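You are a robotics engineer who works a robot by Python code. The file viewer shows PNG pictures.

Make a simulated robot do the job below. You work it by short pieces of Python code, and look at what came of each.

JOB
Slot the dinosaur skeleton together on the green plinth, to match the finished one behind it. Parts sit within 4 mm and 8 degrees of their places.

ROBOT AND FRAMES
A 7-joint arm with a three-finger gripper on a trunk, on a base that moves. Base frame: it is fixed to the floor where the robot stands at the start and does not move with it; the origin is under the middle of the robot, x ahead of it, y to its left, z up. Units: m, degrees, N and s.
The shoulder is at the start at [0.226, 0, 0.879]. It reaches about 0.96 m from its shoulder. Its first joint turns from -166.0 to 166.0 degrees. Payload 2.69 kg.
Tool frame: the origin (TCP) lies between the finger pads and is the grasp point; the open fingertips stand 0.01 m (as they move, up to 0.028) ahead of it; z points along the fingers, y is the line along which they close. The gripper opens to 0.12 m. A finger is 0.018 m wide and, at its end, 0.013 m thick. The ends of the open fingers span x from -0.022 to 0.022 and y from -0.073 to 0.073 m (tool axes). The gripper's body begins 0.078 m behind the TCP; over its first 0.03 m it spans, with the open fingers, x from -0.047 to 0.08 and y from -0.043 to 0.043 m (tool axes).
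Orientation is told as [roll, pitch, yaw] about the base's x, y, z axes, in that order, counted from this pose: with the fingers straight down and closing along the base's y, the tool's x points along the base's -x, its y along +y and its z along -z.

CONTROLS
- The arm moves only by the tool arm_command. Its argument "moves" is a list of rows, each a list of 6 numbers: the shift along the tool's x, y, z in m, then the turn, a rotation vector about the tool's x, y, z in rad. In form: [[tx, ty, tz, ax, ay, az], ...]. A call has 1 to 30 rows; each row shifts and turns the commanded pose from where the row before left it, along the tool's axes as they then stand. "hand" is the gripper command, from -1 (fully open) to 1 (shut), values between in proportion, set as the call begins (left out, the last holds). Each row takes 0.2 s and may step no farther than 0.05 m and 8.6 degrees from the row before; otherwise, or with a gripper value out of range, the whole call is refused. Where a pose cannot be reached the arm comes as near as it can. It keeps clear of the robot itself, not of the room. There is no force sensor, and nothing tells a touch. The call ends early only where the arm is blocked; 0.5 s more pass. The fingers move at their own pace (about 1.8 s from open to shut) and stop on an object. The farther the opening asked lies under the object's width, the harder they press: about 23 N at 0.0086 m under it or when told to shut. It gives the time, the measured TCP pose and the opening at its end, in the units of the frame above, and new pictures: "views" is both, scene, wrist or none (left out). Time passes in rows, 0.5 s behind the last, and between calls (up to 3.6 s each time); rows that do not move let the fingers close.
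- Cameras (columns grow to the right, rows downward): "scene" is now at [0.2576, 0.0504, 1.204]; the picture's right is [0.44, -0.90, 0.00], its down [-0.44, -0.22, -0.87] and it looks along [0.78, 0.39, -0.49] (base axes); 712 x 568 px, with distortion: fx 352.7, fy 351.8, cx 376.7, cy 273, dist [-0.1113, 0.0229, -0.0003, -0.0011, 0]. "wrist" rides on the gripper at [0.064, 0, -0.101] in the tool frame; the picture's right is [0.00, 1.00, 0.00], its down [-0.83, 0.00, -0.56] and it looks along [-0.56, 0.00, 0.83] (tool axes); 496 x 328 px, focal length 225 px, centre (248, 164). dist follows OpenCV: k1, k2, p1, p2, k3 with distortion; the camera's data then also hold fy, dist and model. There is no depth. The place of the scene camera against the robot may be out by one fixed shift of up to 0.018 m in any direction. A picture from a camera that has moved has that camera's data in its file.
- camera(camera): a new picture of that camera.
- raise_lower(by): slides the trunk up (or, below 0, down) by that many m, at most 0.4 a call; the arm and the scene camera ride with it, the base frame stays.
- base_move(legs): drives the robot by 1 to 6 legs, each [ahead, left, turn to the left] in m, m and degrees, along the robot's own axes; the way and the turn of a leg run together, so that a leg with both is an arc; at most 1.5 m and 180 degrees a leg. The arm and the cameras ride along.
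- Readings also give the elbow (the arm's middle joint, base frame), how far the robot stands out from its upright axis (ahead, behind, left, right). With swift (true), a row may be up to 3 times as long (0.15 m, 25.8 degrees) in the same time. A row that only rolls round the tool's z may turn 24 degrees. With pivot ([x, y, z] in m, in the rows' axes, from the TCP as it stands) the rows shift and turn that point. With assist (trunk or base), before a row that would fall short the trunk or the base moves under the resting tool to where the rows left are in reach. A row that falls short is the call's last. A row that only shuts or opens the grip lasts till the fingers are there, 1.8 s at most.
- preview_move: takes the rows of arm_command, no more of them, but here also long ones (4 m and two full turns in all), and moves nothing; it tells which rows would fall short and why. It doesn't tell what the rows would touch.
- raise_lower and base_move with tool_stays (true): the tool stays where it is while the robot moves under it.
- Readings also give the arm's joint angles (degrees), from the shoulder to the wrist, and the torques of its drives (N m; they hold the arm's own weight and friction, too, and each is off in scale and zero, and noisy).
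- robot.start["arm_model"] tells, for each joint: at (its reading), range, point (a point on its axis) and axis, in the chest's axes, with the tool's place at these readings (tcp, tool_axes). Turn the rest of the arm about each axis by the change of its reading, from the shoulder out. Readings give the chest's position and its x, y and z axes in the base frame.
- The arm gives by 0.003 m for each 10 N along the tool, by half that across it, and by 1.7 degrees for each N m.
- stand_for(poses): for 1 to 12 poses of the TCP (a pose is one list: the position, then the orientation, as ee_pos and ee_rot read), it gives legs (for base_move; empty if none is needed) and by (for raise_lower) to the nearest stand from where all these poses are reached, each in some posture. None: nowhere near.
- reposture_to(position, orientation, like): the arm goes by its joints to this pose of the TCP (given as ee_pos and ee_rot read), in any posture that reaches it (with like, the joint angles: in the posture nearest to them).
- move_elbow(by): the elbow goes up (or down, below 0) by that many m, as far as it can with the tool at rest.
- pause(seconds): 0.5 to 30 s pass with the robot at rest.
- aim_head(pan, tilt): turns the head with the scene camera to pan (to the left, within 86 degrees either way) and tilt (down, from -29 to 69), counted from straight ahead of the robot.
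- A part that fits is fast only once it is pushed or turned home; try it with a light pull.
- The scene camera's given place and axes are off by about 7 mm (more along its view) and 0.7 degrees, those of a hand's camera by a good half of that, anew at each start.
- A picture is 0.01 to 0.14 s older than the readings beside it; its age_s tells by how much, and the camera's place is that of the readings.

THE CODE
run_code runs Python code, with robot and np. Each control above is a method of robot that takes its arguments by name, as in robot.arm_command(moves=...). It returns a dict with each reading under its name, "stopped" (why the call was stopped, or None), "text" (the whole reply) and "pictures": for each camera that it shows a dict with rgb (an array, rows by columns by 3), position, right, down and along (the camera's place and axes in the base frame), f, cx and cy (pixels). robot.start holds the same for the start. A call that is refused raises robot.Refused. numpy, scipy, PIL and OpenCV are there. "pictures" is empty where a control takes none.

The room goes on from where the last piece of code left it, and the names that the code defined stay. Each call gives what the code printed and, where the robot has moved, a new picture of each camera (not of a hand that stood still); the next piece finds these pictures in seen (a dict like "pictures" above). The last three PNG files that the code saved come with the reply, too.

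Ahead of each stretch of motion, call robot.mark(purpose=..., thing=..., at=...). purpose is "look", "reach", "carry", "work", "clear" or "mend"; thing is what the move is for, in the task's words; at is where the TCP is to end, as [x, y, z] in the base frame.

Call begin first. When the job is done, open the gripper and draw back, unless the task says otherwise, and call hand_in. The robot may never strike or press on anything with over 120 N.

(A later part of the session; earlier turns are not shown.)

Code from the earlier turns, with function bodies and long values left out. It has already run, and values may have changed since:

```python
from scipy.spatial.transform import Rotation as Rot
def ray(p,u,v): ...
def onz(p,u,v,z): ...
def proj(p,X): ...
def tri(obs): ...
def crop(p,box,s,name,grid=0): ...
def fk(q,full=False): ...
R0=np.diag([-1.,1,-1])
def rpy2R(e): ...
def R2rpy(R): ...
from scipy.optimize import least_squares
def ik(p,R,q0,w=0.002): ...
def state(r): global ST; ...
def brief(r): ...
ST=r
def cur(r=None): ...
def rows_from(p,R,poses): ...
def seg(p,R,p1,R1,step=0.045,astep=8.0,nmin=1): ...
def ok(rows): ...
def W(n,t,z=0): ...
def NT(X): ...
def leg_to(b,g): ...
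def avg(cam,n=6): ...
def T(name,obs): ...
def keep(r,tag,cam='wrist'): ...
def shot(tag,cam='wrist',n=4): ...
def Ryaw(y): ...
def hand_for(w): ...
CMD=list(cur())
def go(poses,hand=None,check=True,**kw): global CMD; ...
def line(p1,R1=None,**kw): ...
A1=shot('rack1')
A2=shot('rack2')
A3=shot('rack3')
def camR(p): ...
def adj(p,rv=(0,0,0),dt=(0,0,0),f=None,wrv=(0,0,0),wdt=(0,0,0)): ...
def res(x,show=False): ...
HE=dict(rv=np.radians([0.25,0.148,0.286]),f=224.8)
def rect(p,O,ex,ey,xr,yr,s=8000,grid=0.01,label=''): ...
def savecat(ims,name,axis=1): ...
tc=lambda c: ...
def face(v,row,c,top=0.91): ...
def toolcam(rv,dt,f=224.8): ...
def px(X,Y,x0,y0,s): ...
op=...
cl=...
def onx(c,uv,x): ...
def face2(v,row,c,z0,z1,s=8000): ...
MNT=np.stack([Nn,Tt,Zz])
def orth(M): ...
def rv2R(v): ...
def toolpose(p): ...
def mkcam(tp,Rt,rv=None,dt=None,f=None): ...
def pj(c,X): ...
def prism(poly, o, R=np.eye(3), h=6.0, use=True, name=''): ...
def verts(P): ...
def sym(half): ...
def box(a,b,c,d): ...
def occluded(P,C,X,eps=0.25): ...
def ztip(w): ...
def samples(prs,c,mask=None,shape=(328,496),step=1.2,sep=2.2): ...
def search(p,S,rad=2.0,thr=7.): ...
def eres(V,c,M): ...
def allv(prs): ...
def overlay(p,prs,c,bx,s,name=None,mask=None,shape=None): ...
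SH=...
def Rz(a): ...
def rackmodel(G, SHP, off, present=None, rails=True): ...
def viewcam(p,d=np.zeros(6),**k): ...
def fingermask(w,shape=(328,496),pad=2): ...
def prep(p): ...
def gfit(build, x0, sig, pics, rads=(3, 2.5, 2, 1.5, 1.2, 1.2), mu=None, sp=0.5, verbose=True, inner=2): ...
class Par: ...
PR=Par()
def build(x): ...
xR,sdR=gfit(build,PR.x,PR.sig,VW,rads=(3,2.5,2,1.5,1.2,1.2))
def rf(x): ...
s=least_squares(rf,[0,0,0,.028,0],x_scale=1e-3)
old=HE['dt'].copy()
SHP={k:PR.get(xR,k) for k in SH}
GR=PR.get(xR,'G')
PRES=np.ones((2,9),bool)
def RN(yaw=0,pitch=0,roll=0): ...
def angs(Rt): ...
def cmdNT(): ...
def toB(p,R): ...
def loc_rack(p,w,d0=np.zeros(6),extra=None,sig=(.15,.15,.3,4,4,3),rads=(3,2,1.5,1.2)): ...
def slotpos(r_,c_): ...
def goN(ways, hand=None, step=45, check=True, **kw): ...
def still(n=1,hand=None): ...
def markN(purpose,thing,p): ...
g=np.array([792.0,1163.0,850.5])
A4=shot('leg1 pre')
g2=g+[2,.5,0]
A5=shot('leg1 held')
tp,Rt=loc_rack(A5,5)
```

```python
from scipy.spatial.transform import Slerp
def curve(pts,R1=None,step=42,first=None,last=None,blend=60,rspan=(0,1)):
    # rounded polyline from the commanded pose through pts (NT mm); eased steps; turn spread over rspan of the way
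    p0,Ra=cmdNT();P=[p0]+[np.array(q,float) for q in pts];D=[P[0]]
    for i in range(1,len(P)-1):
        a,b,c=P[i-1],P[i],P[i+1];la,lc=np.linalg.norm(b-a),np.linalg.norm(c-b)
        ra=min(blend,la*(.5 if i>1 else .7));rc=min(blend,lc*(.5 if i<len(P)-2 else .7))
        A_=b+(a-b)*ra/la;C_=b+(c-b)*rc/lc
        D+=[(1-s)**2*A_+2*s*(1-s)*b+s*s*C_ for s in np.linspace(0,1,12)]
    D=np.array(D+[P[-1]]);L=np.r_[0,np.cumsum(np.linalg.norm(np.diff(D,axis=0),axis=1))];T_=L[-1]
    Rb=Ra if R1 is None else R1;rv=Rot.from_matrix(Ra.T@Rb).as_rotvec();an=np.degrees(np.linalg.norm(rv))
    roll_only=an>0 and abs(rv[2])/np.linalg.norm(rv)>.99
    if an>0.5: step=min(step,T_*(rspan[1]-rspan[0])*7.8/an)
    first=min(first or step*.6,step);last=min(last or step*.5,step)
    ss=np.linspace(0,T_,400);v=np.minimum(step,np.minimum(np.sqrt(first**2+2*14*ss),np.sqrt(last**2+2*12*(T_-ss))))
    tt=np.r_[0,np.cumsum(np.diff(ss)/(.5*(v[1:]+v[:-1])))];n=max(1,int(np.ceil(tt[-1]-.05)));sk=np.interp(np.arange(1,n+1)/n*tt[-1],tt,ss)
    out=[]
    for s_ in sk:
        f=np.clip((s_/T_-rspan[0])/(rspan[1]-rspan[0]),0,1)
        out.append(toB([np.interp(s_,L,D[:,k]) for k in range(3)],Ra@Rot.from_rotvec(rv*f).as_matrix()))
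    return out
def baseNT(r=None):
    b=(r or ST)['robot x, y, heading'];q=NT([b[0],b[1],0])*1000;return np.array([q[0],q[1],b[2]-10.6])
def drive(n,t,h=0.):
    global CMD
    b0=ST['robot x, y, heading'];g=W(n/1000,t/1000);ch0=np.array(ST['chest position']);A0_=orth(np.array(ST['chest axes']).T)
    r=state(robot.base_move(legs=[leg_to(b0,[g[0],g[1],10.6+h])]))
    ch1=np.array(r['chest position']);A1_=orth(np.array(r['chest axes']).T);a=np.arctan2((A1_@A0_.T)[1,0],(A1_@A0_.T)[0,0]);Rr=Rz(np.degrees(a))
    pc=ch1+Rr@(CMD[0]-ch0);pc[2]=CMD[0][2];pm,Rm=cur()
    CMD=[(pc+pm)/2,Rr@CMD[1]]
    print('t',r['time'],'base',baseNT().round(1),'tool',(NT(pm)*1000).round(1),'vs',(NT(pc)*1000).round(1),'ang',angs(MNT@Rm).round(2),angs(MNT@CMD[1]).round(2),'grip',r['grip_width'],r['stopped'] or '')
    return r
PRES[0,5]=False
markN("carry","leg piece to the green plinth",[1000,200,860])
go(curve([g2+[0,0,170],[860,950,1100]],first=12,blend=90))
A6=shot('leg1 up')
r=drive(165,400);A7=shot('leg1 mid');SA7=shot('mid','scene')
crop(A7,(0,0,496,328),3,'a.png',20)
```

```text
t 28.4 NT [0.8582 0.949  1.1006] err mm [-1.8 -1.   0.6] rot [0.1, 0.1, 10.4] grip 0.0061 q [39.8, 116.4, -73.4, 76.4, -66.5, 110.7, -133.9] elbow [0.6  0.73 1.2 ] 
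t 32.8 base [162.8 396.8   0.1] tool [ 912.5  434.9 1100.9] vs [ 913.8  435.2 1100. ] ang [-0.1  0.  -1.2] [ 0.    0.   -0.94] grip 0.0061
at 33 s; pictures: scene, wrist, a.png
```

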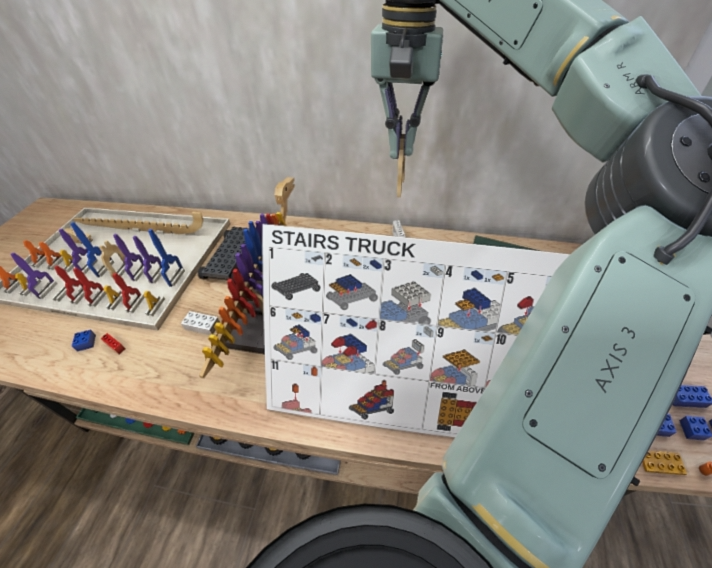

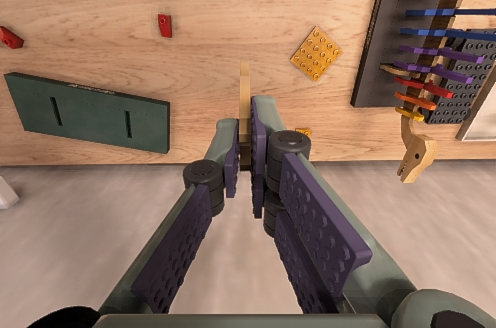

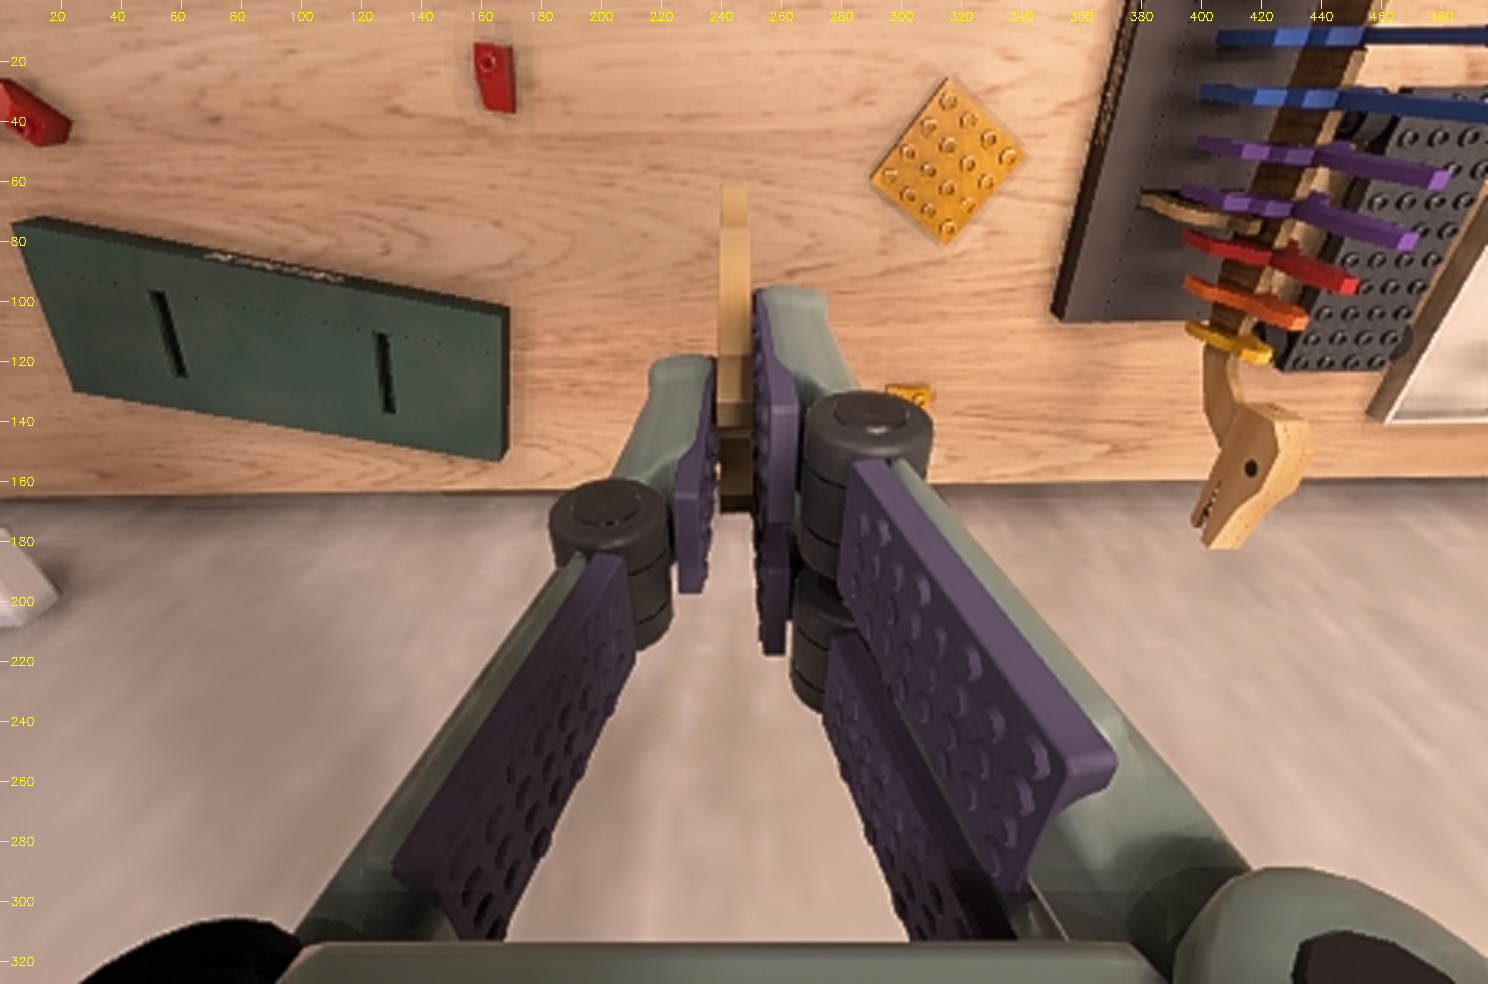

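```python
r=drive(190,150);A8=shot('leg1 stand');SA8=shot('pl','scene')
def back(c,uv,z):
    d=c['R']@np.r_[(np.array(uv)-c['c'])/c['f'],1];return c['C']+d*(z-c['C'][2])/d[2]
c7=viewcam(A7)
for uv in [(3.5,74.5),(166.5,105.5),(166.5,153),(23.5,129.7),(51.5,96.5),(60,125),(126.5,110.5),(129.5,137)]: print(back(c7,uv,775).round(1))
crop(A8,(100,20,400,220),5,'a.png',10)
```

```text
t 35.5 base [188.2 148.2  -0.3] tool [ 939.8  185.6 1101.6] vs [ 940.4  186.6 1100.4] ang [ 0.   0.  -1.3] [ 0.    0.   -1.11] grip 0.0061 
[938.4   4.  775. ]
[998.9 279.5 775. ]
[1104.9  256.5  775. ]
[1044.8  -21.7  775. ]
[978.4  68.9 775. ]
[1035.8   57.1  775. ]
[1007.7  200.   775. ]
[1064.8  188.1  775. ]
at 35 s; pictures: scene, wrist, a.png
```

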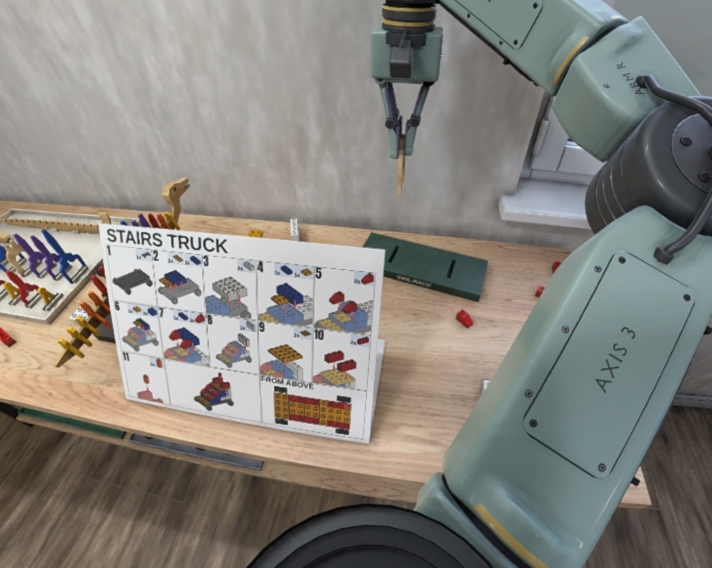

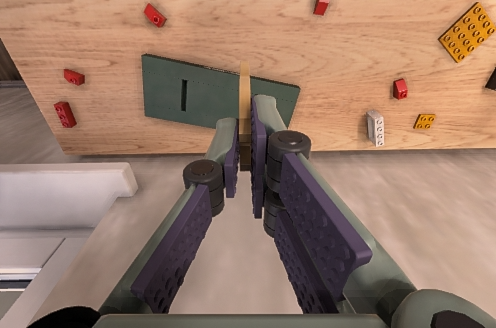

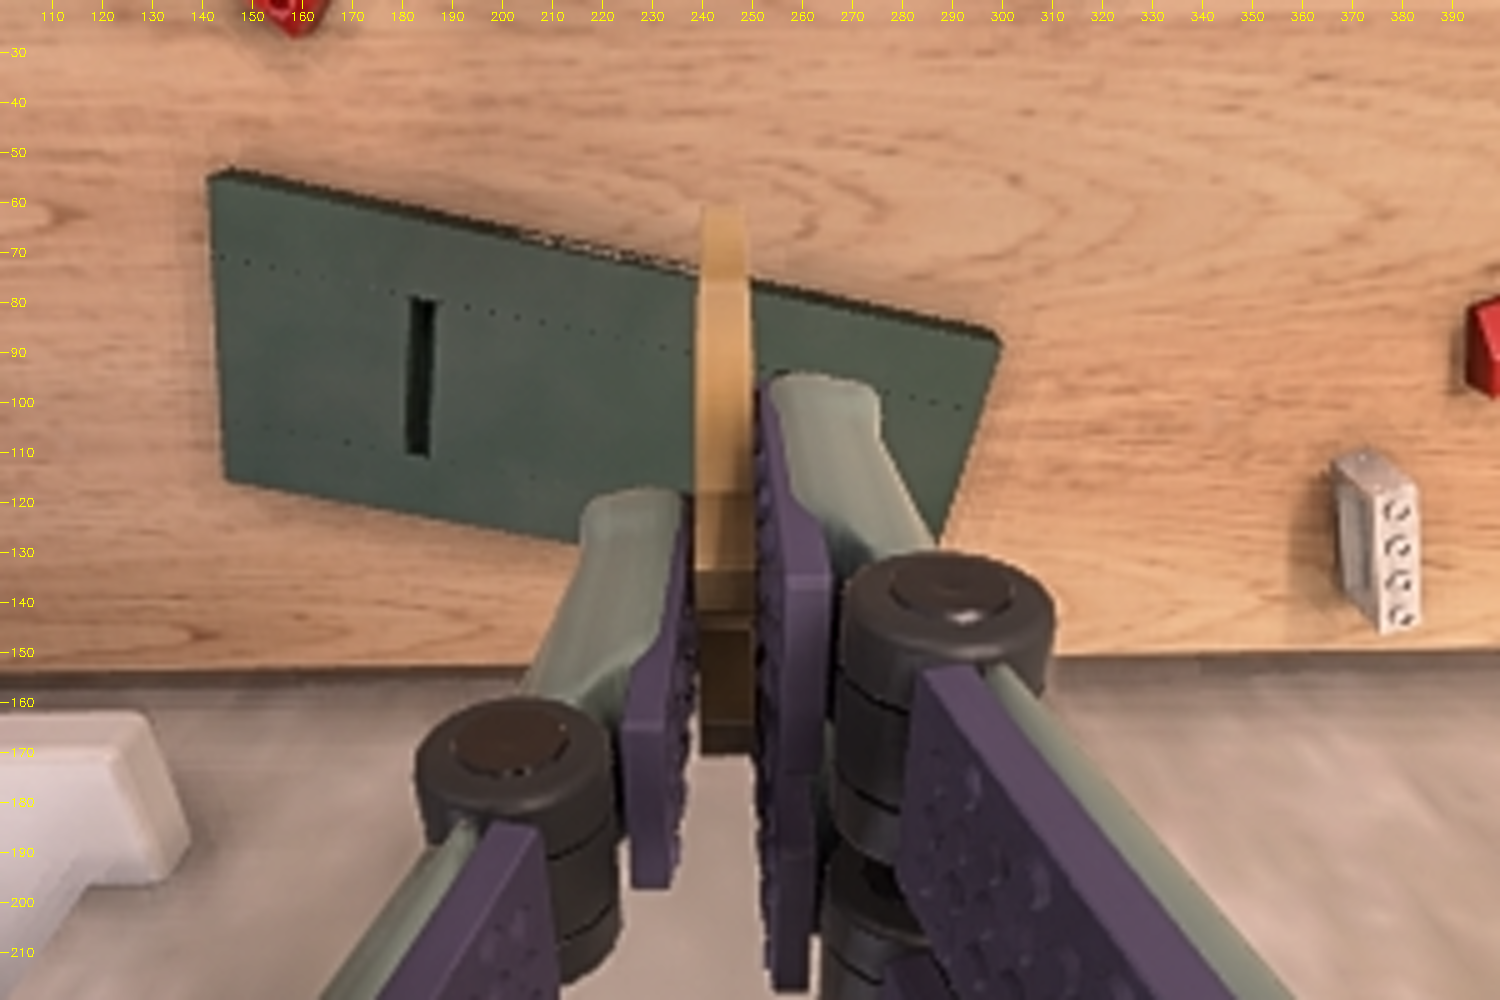

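```python
markN("carry","leg piece to the plinth's right-hand slot",[1007,63,850])
go(curve([[1005,135,990],[1016,106,905]],RN(-12.6),last=12,rspan=(0,.85)))
A9=shot('leg1 above')
crop(A9,(40,0,440,200),4,'a.png',10)
```

```text
t 37.3 NT [1.0133 0.1058 0.9034] err mm [-2.7 -0.2 -1.6] rot [0.1, -0.1, -2.2] grip 0.0061 q [43.1, 100.8, -86.5, 76.5, -80.3, 95.7, -133.3] elbow [ 0.7  -0.07  1.1 ]
at 37 s; pictures: scene, wrist, a.png
```

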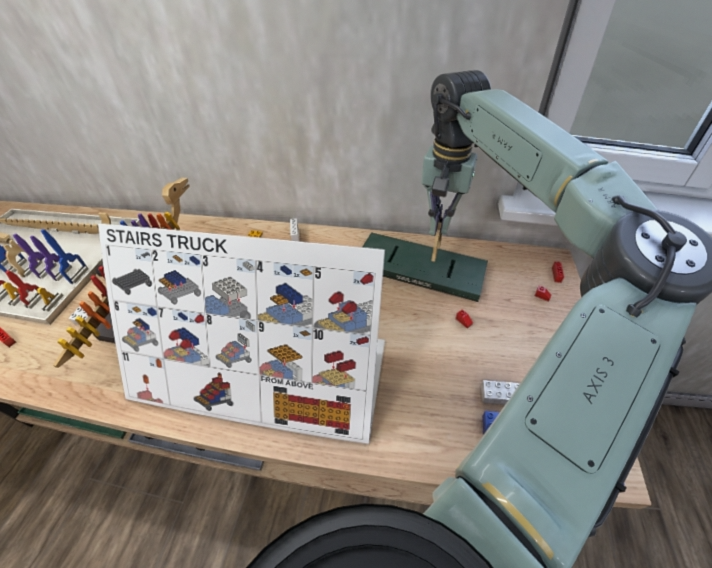

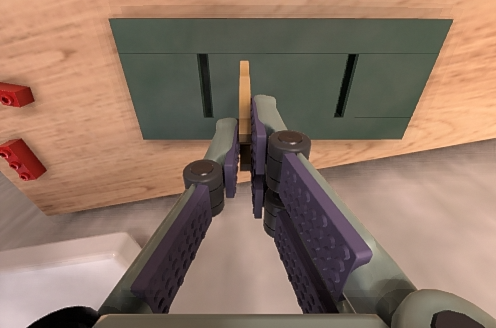

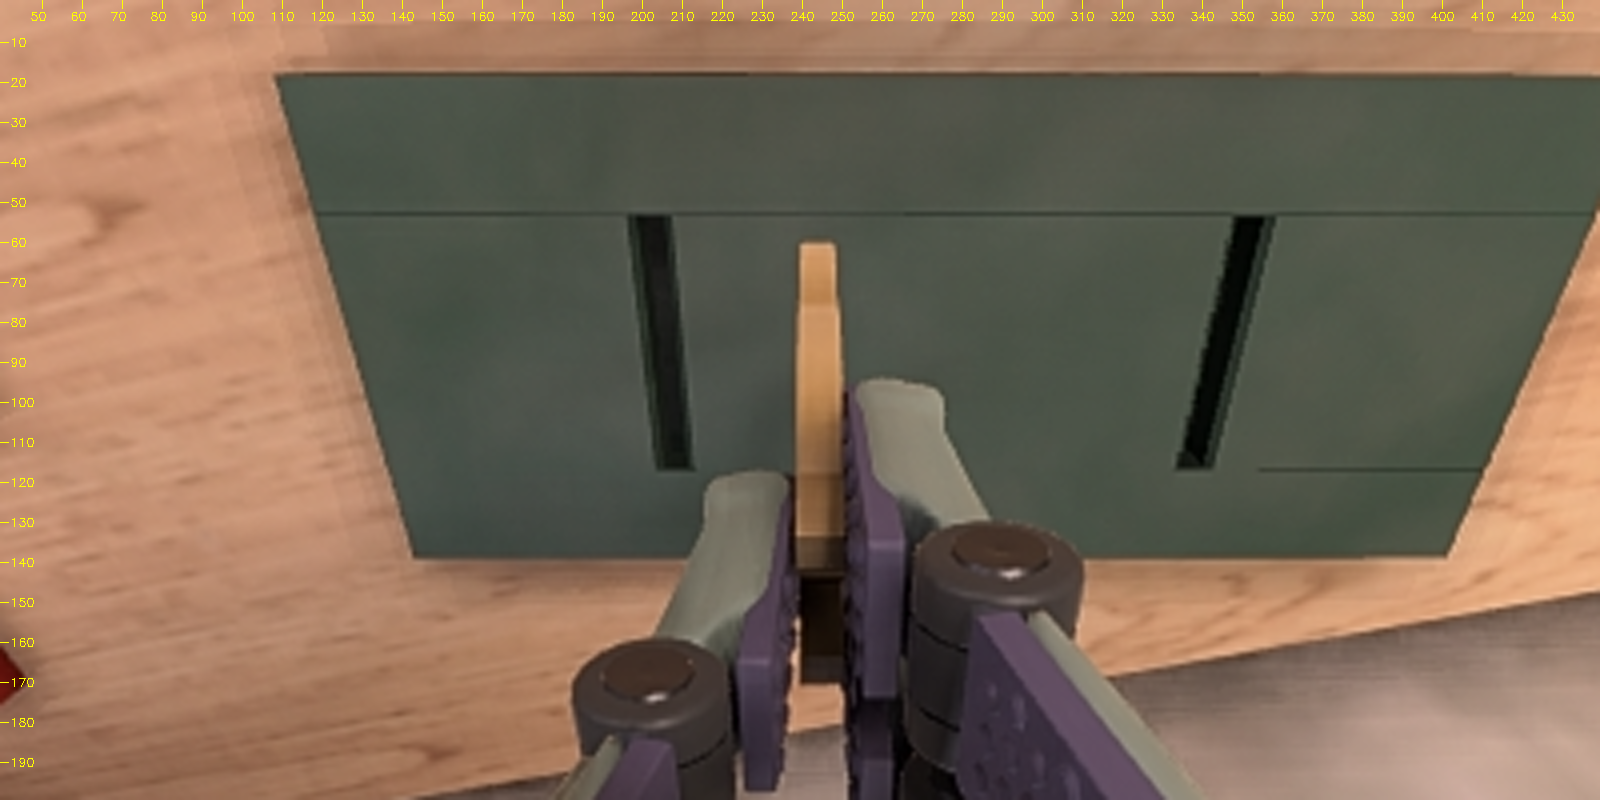

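```python
RH=np.array([[1.,0,0],[0,0,1],[0,-1,0]]) # local u->x, thickness->-z, up->y
def plinthmodel(pose,Q):
    # pose: n,t,ztop,yaw ; Q: half width, half length, height, slot y1, y2, slot half length, mouth half width, slot x
    R=Rz(pose[3]);o=np.array(pose[:3])
    prs=[prism(box(-Q[0],Q[0],-Q[1],Q[1]),o-[0,0,Q[2]/2],R@RH,Q[2],name='plinth')]
    for y in Q[3:5]: prs.append(prism(box(Q[7]-Q[5],Q[7]+Q[5],y-Q[6],y+Q[6]),o+[0,0,.02],R@RH,.02,name='slot'))
    return prs
def held(kind,h,tp,Rt,use=True):
    # h: part origin in tool frame (3) and small rotation (deg, about tool axes)
    return prism(sym(SHP[kind]),tp+Rt@h[:3],Rt@rv2R(h[3:])@R0,5.9,use=use,name='held')
def viewpose(p,d): tp,Rt=toolpose(p);return tp+d[3:],rv2R(d[:3])@Rt
for p in (A7,A8,A9): p['mask']=fingermask(6.5,pad=1)
PP=Par();PP.add('pose',[1022,129,775,-12.6],[10,10,6,2]);PP.add('Q',[54,141,17,-66.5,66.5,29.5,4.8,0],[3,4,3,2,2,2,1,1]);PP.add('v',np.zeros((3,6)),[.1,.1,.12,1,1,1]);PP.add('h',[0.3,-.3,89,0,0,0],[1,1,.3,1,.5,.5])
PV=[A7,A8,A9]
def buildP(x):
    g=lambda n:PP.get(x,n);pl=plinthmodel(g('pose'),g('Q'));o=[]
    for i,p in enumerate(PV):
        tp,Rt=viewpose(p,g('v')[i]);o.append((pl+[held('L',g('h'),tp,Rt)],mkcam(tp,Rt)))
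    return o
xP,sdP=gfit(buildP,PP.x,PP.sig,PV,rads=(6,4,3,2,1.5,1.2,1.2))
for n in PP.ix: print(n,PP.get(xP,n).round(2),PP.get(sdP,n).round(2))
B=buildP(xP);overlay(A9,*B[2],(90,0,470,180),4,'a.png',A9['mask']);overlay(A7,*B[0],(0,50,280,180),5,'b.png',A7['mask']);overlay(A9,*B[2],(185,40,275,180),9,'c.png',A9['mask']);
```

```text
6 2483 med 0.382 | 4 2317 med 0.27 | 3 2834 med 0.264 | 2 2689 med 0.171 | 1.5 2489 med 0.148 | 1.2 2462 med 0.142 | 1.2 2466 med 0.143 | 
pose [1019.21  133.71  780.42  -12.44] [0.77 0.76 1.32 0.08]
Q [ 54.96 139.73  21.11 -67.12  65.21  29.33   4.7    0.03] [0.2  0.49 0.45 0.25 0.26 0.15 0.05 0.12]
v [[-0.01  0.03  0.01 -0.51  0.24 -0.47]
 [ 0.01  0.   -0.03 -0.02  0.14 -0.02]
 [ 0.14  0.01 -0.01  0.55 -0.43  0.34]] [[0.07 0.08 0.08 0.74 0.88 0.78]
 [0.09 0.09 0.08 0.7  0.71 0.73]
 [0.07 0.08 0.08 0.68 0.76 0.76]]
h [ 0.58 -0.67 89.06  0.46  0.33  0.1 ] [0.21 0.25 0.26 0.14 0.16 0.41]
at 37 s; pictures: a.png, b.png, c.png
```

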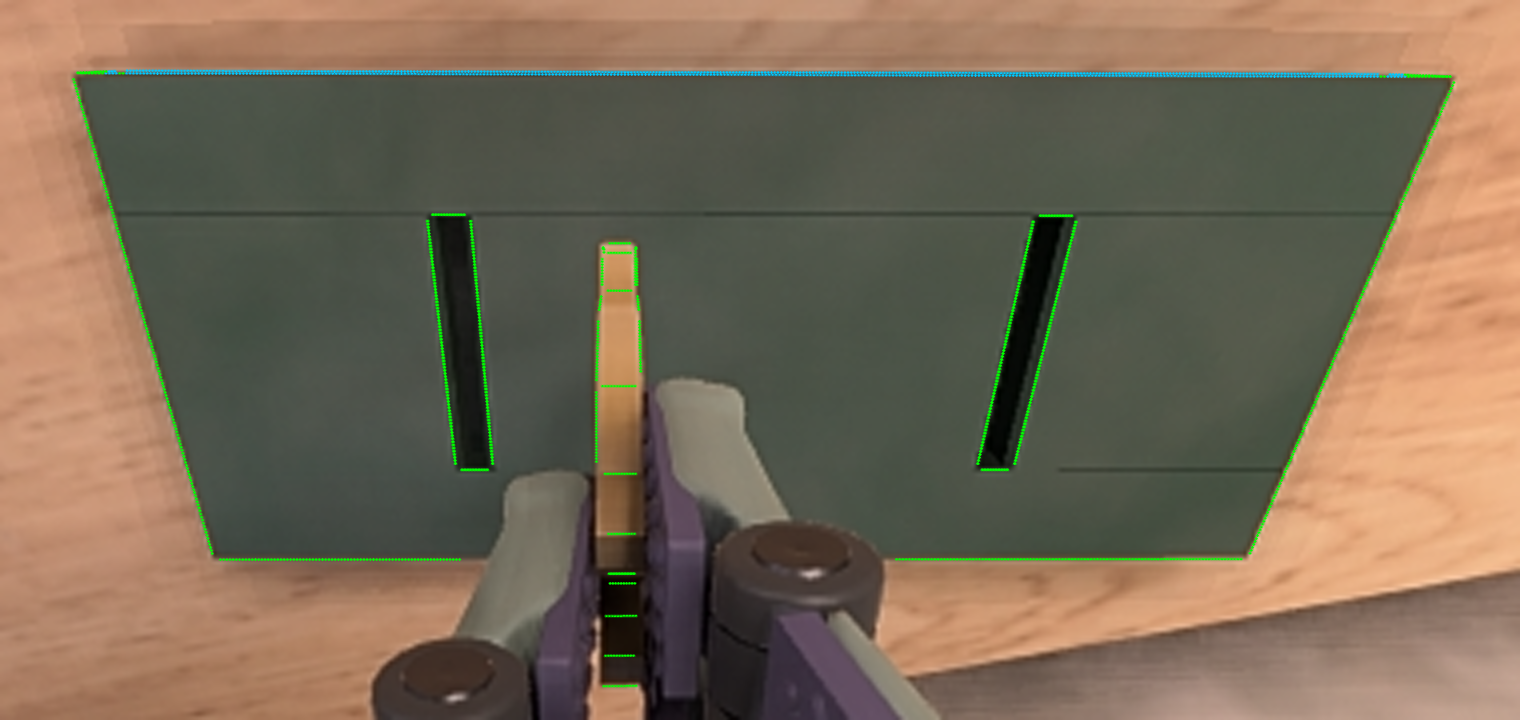

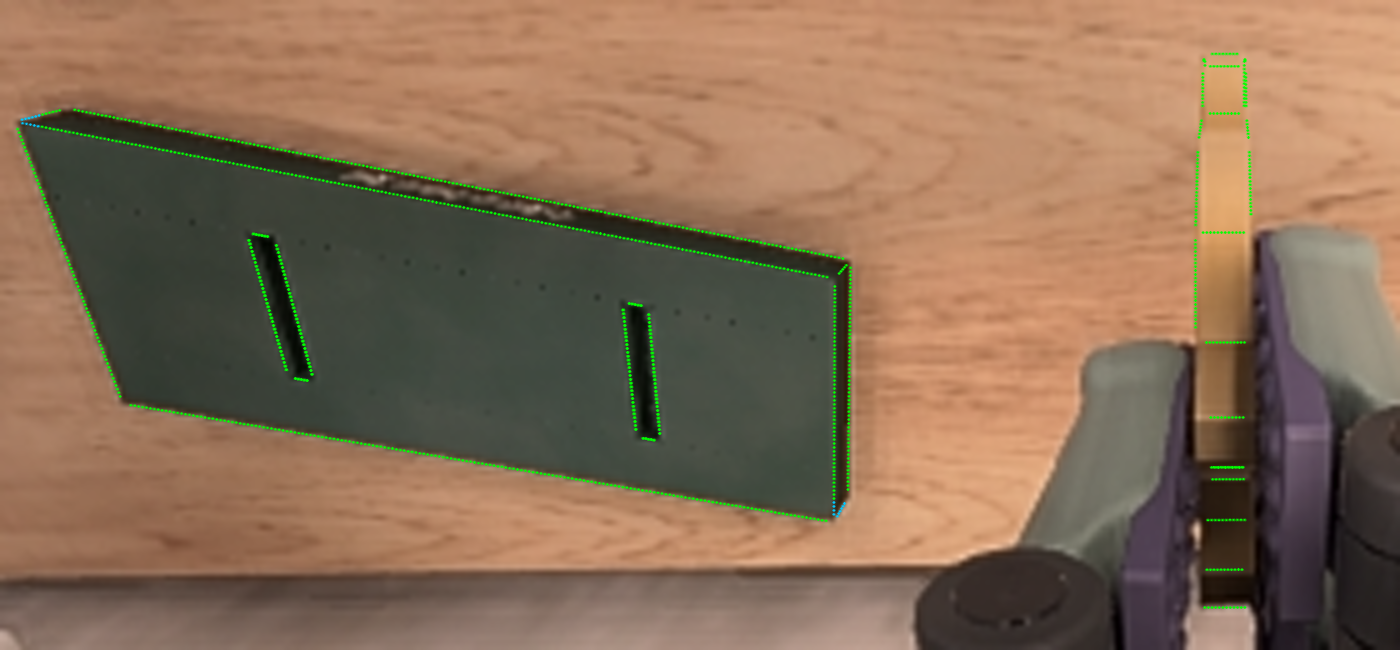

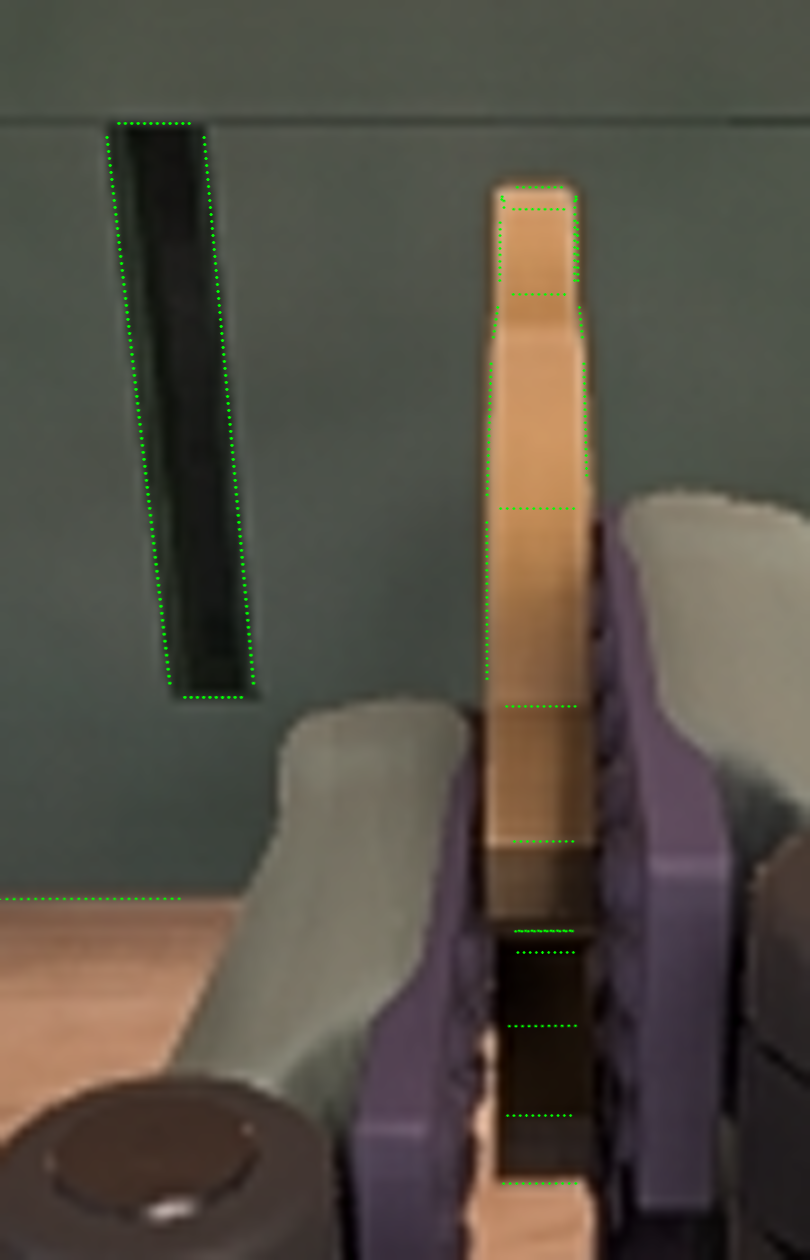

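```python
PLP=PP.get(xP,'pose');PLQ=PP.get(xP,'Q');H=PP.get(xP,'h')
def plpt(x,y,z): return PLP[:3]+Rz(PLP[3])@np.array([x,y,z])
def loc_pl(p,w,kind,h0,hs=(.6,.6,.2,.7,.3,.3),extra=None,sig=(.15,.15,.3,4,4,2),rads=(4,3,2,1.5,1.2),d0=None):
    p['mask']=fingermask(w,pad=1);pl=plinthmodel(PLP,PLQ)+(extra or [])
    def b(x):
        tp,Rt=viewpose(p,x[:6]);return [(pl+([held(kind,x[6:],tp,Rt)] if kind else []),mkcam(tp,Rt))]
    x,sd=gfit(b,np.r_[np.zeros(6) if d0 is None else d0,h0],np.r_[sig,hs if kind else np.zeros(6)],[p],rads=rads,mu=np.r_[np.zeros(6),h0],verbose=False)
    p['d']=x[:6];p['B']=b(x)[0];print('fit d',x[:6].round(2),'h',x[6:].round(2),'n',len(gfit.last['rr']),'med',np.median(np.abs(gfit.last['rr'])).round(2))
    return *viewpose(p,x[:6]),x[6:]
def inpl(X): return Rz(PLP[3]).T@(X-PLP[:3])
tp,Rt=viewpose(A9,PP.get(xP,'v')[2]);cp,cR=cmdNT();print(tp-cp,angs(Rt),angs(cR))
Rw=RN(PLP[3]);tgt=plpt(0,PLQ[3],3.5)-Rw@H[:3]
c1=cp+tgt-tp;Rc1=Rw@Rt.T@cR
go(curve([c1+[0,0,14],c1],Rc1,step=18,last=6))
A10=shot('leg1 over');tp,Rt,h=loc_pl(A10,6.5,'L',H)
print('foot in plinth frame',(inpl(tp+Rt@h[:3])-[0,PLQ[3],0]).round(2),'ang',angs(Rt).round(2))
overlay(A10,*A10['B'],(200,20,300,180),8,'a.png',A10['mask']);crop(A10,(200,20,300,180),8,'b.png',10)
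```

```text
[-3.5136 -0.8402 -1.9195] [  0.1901  -0.1688 -12.3652] [  0.    0.  -12.6]
t 38.5 NT [1.0063 0.0666 0.8716] err mm [-2.6 -2.9 -3.3] rot [-0.1, 0.3, -2.1] grip 0.0061 q [47.4, 98.5, -88.1, 78.1, -81.9, 93.9, -136.3] elbow [ 0.68 -0.09  1.08] 
fit d [ 0.23  0.2  -0.08 -0.16 -1.11 -0.39] h [ 0.59 -0.71 89.05  0.49  0.51  0.11] n 1364 med 0.14
foot in plinth frame [ 0.29 -2.43  2.53] ang [  0.14   0.53 -12.47]
at 39 s; pictures: scene, wrist, a.png, b.png
```

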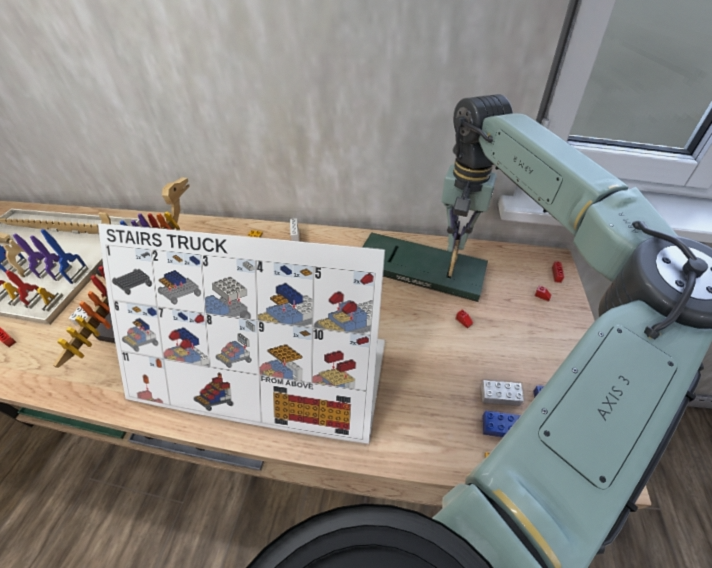

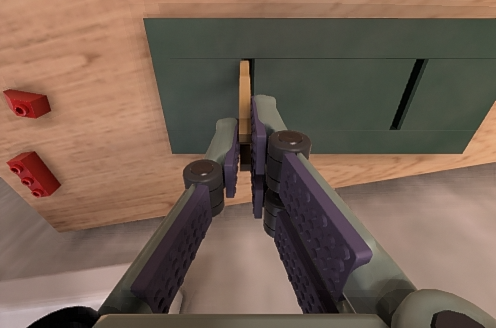

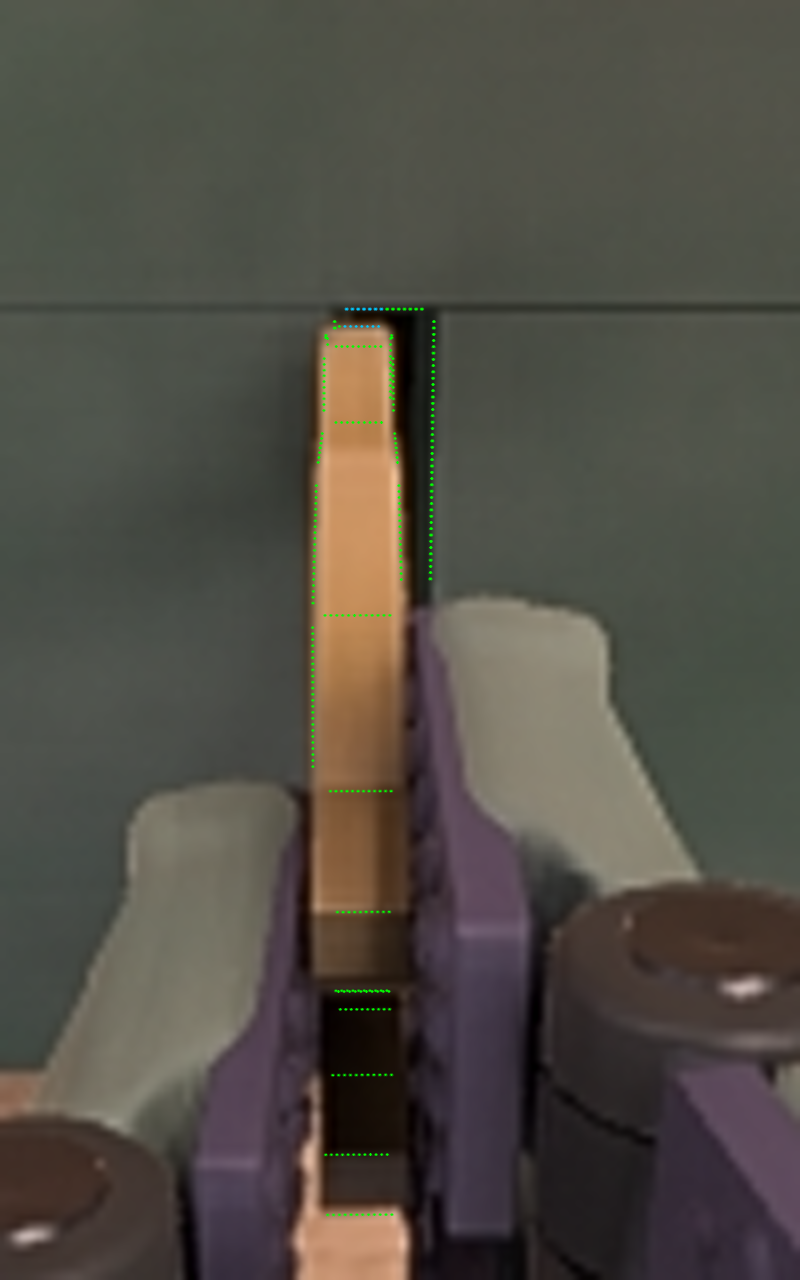

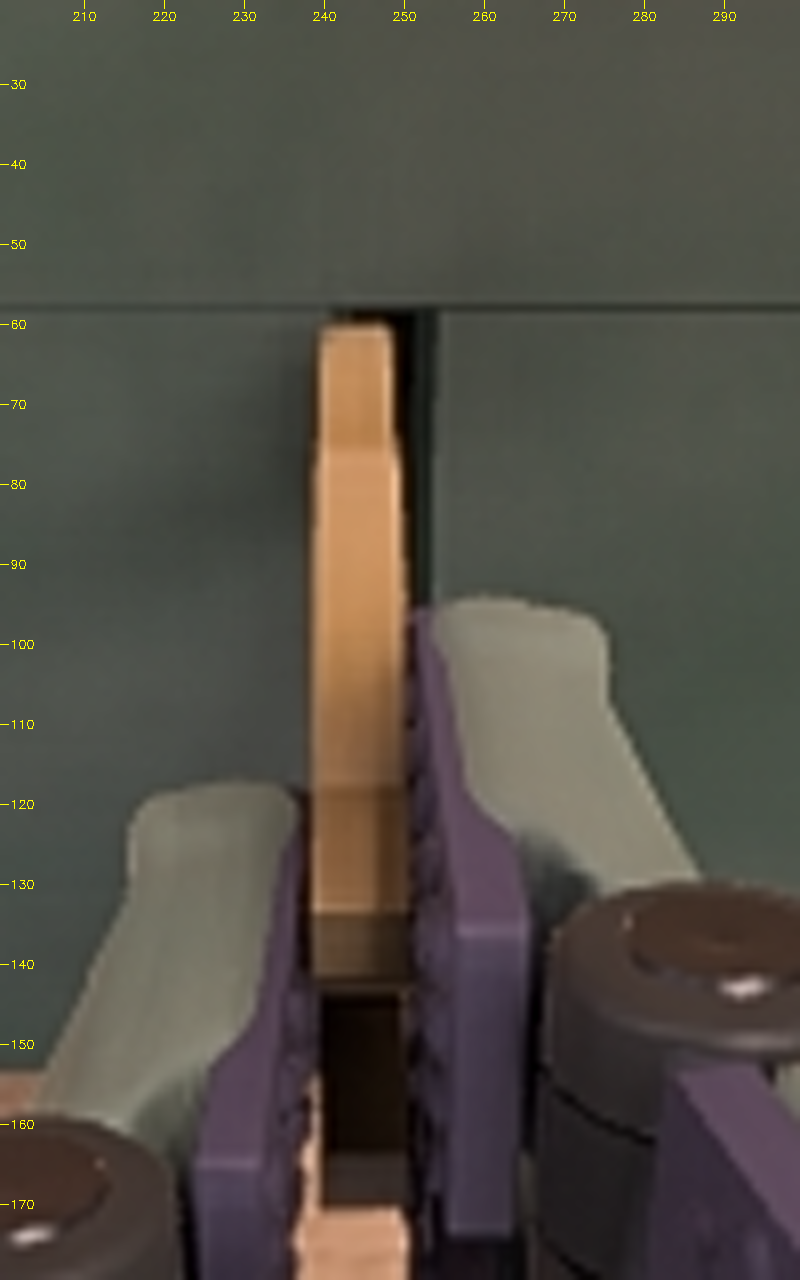

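```python
cp,cR=cmdNT();e=inpl(tp+Rt@h[:3])-[0,PLQ[3],2.0]
go([toB(cp-Rz(PLP[3])@e,cR)])
A11=shot('leg1 over2');tp,Rt,h=loc_pl(A11,6.5,'L',H)
print('foot in plinth frame',(inpl(tp+Rt@h[:3])-[0,PLQ[3],0]).round(2),'ang',angs(Rt).round(2),ST['joint torques'])
crop(A11,(215,40,285,110),12,'b.png',10)
```

```text
t 39.0 NT [1.0064 0.0688 0.8729] err mm [-2.8 -3.1 -1.5] rot [-0.1, 0.3, -2.1] grip 0.0061 q [47.1, 98.5, -88.1, 78.0, -81.9, 93.9, -136.1] elbow [ 0.68 -0.09  1.08] 
fit d [ 0.2   0.05  0.21  1.31 -1.2   0.26] h [ 0.63 -0.61 89.06  0.38  0.54  0.1 ] n 1362 med 0.14
foot in plinth frame [ 0.68 -0.25  2.66] ang [  0.1    0.47 -12.32] [1.35, 22.76, 9.03, -0.66, -0.25, -0.05, 0.01]
at 39 s; pictures: scene, wrist, b.png
```

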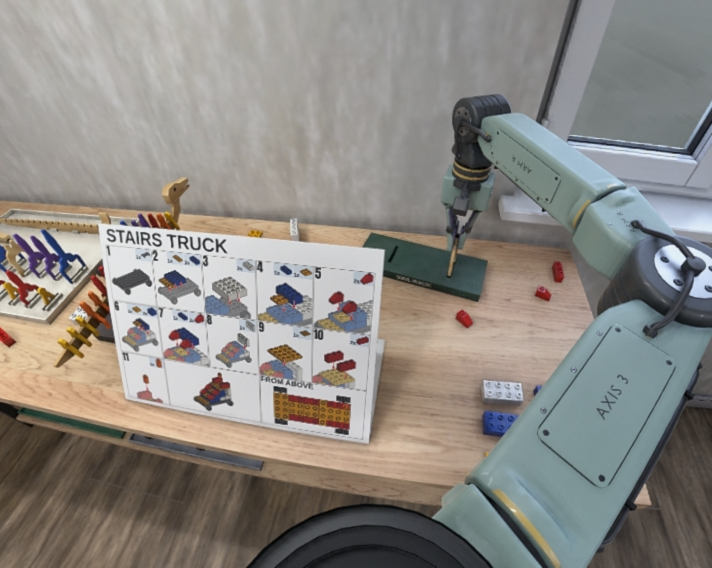

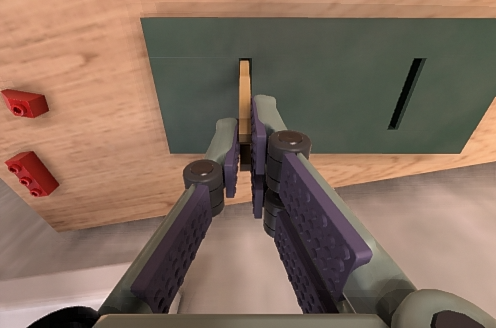

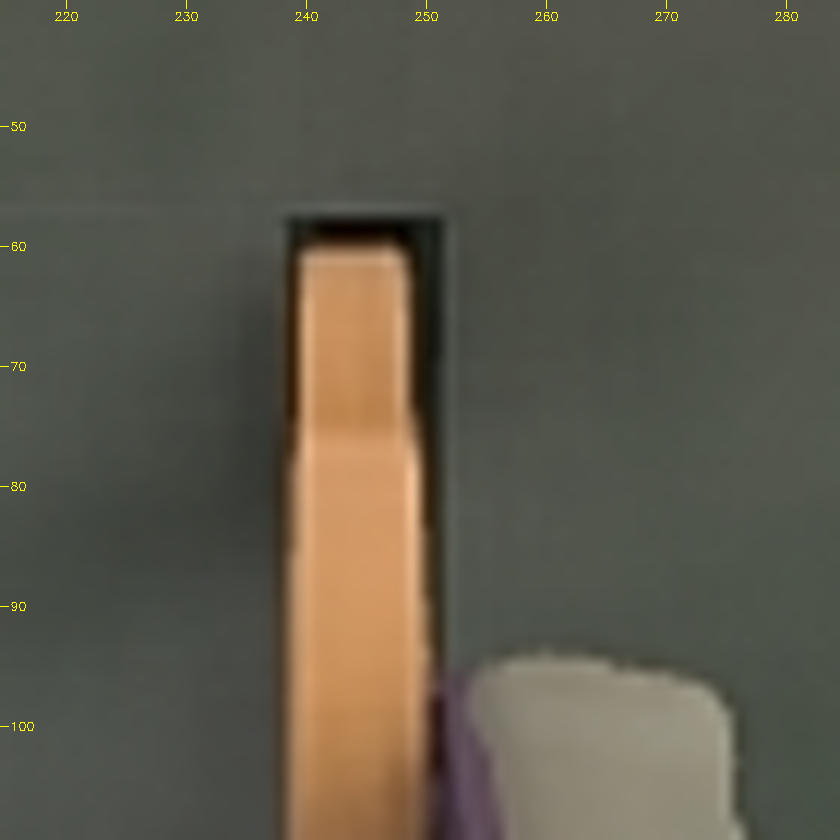

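```python
markN("work","leg piece into the plinth's right-hand slot",plpt(0,PLQ[3],75))
cp,cR=cmdNT();Rp=Rz(PLP[3])
go([toB(cp+Rp@[-.75,.25,-1],cR),toB(cp+Rp@[-.75,.25,-4],cR),toB(cp+Rp@[-.75,.25,-8],cR)])
A12=shot('leg1 in');tp,Rt,h=loc_pl(A12,6.5,'L',H,hs=(.6,.6,1,.7,.3,.3))
print('foot in plinth frame',(inpl(tp+Rt@h[:3])-[0,PLQ[3],0]).round(2),'ang',angs(Rt).round(2),ST['joint torques'])
crop(A12,(215,40,285,110),12,'b.png',10)
```

```text
t 40.0 NT [1.0069 0.0703 0.8663] err mm [-1.6 -2.1 -0.1] rot [-0.2, 0.3, -2.1] grip 0.0061 q [47.1, 98.0, -88.6, 78.4, -82.4, 93.3, -135.9] elbow [ 0.68 -0.09  1.08] 
fit d [ 0.16  0.22 -0.11  1.13 -0.01 -0.81] h [ 0.51 -1.06 89.06  0.84  0.47  0.08] n 1346 med 0.13
foot in plinth frame [ 0.4   0.32 -4.17] ang [ -0.04   0.51 -12.47] [1.19, 22.55, 9.18, -0.67, -0.11, -0.03, -0.02]
at 40 s; pictures: scene, wrist, b.png
```

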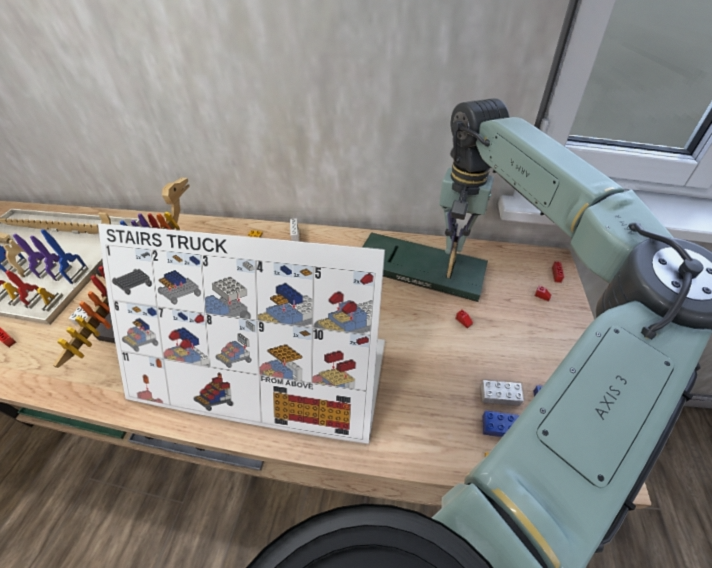

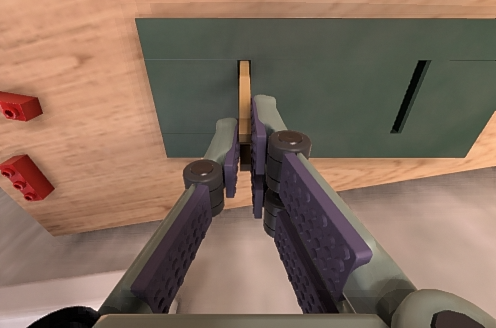

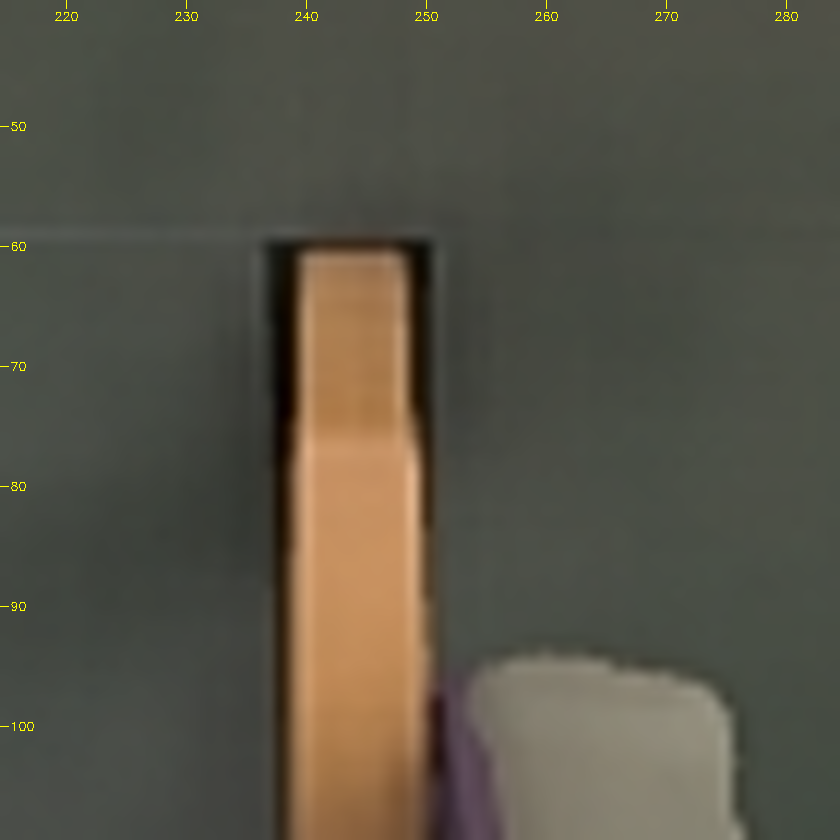

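```python
def jac(q):
    p,R=fk(q);J=np.zeros((6,7))
    for i in range(7):
        y=np.array(q,float);y[i]+=.01;a,b=fk(y);J[:3,i]=(a-p)/np.radians(.01);J[3:,i]=Rot.from_matrix(b@R.T).as_rotvec()/np.radians(.01)
    return J
def force(tau0,r=None):
    r=r or ST;J=jac(r['joint angles']);d=np.array(r['joint torques'])-np.array(tau0)
    F=np.linalg.lstsq(J[:3].T[:6],-d[:6],rcond=None)[0];return (MNT@orth(np.array(r['chest axes']).T)@F).round(1)
tau0=ST['joint torques']
cp,cR=cmdNT()
go([toB(cp+Rp@[0,-.2,-z],cR) for z in (4,8,11,13)])
A13=shot('leg1 push');tp,Rt,h=loc_pl(A13,6.5,'L',H,hs=(.6,.6,1,.7,.3,.3))
print('foot in plinth frame',(inpl(tp+Rt@h[:3])-[0,PLQ[3],0]).round(2),'ang',angs(Rt).round(2),ST['joint torques'],'F',force(tau0))
```

```text
t 41.0 NT [1.0072 0.0706 0.8554] err mm [-1.3 -1.6  2. ] rot [-0.5, 0.3, -2.0] grip 0.0061 q [47.0, 97.2, -89.3, 78.6, -83.1, 92.6, -135.7] elbow [ 0.68 -0.09  1.07] 
fit d [ 0.25 -0.04 -0.02  0.72 -0.41  0.41] h [ 0.63 -1.06 88.97  0.82  0.52  0.06] n 803 med 0.11
foot in plinth frame [  0.04   0.46 -14.48] ang [ -0.22   0.29 -12.37] [-0.1, 19.76, 7.53, -0.06, 0.09, -0.7, 0.06] F [-1.7 -2.   6. ]
at 41 s; pictures: scene, wrist
```

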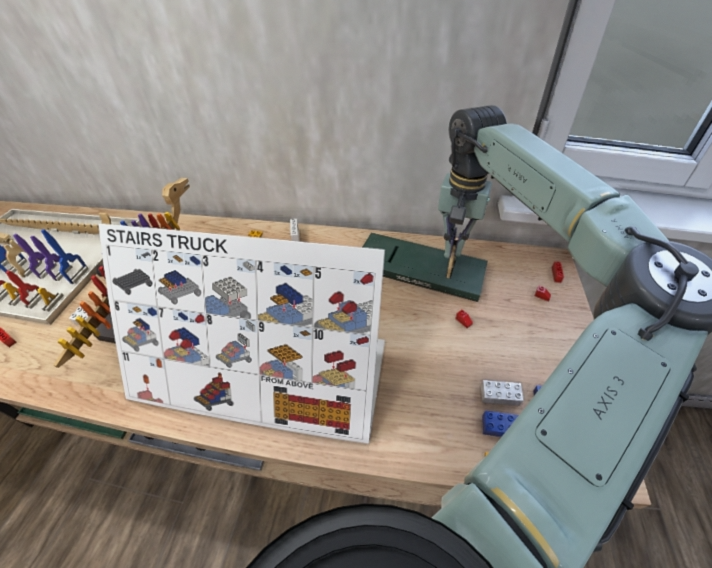

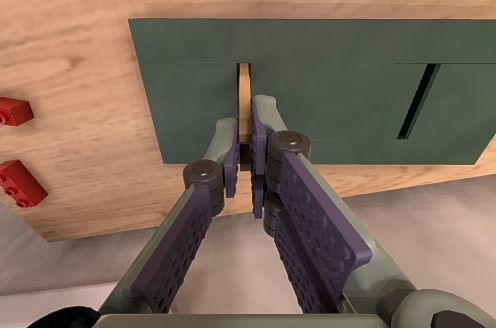

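```python
cp,cR=cmdNT()
go([toB(cp+Rp@[0,-.3,-z],cR) for z in (2,4)])
A14=shot('leg1 push2');tp,Rt,h=loc_pl(A14,6.5,'L',H,hs=(.6,.6,1,.7,.3,.3))
print('foot in plinth frame',(inpl(tp+Rt@h[:3])-[0,PLQ[3],0]).round(2),'ang',angs(Rt).round(2),ST['joint torques'],'F',force(tau0))
savecat([crop(p,(215,40,285,200),6,'b.png',10) for p in (A12,A13,A14)],'b.png')
```

```text
t 41.6 NT [1.0069 0.0705 0.8553] err mm [-1.5 -1.4  5.9] rot [-0.1, 0.1, -2.0] grip 0.0061 q [47.2, 97.2, -89.3, 78.9, -83.2, 92.4, -135.7] elbow [ 0.69 -0.09  1.07] 
fit d [ 0.07 -0.04 -0.04  0.48 -1.07 -0.2 ] h [ 0.63 -1.14 88.98  0.87  0.52  0.04] n 803 med 0.12
foot in plinth frame [  0.19   0.45 -14.65] ang [ -0.1    0.11 -12.33] [1.31, 16.03, 5.3, 0.19, -0.02, -0.34, -0.04] F [-0.2 -0.6 12.7]
at 42 s; pictures: scene, wrist, b.png
```

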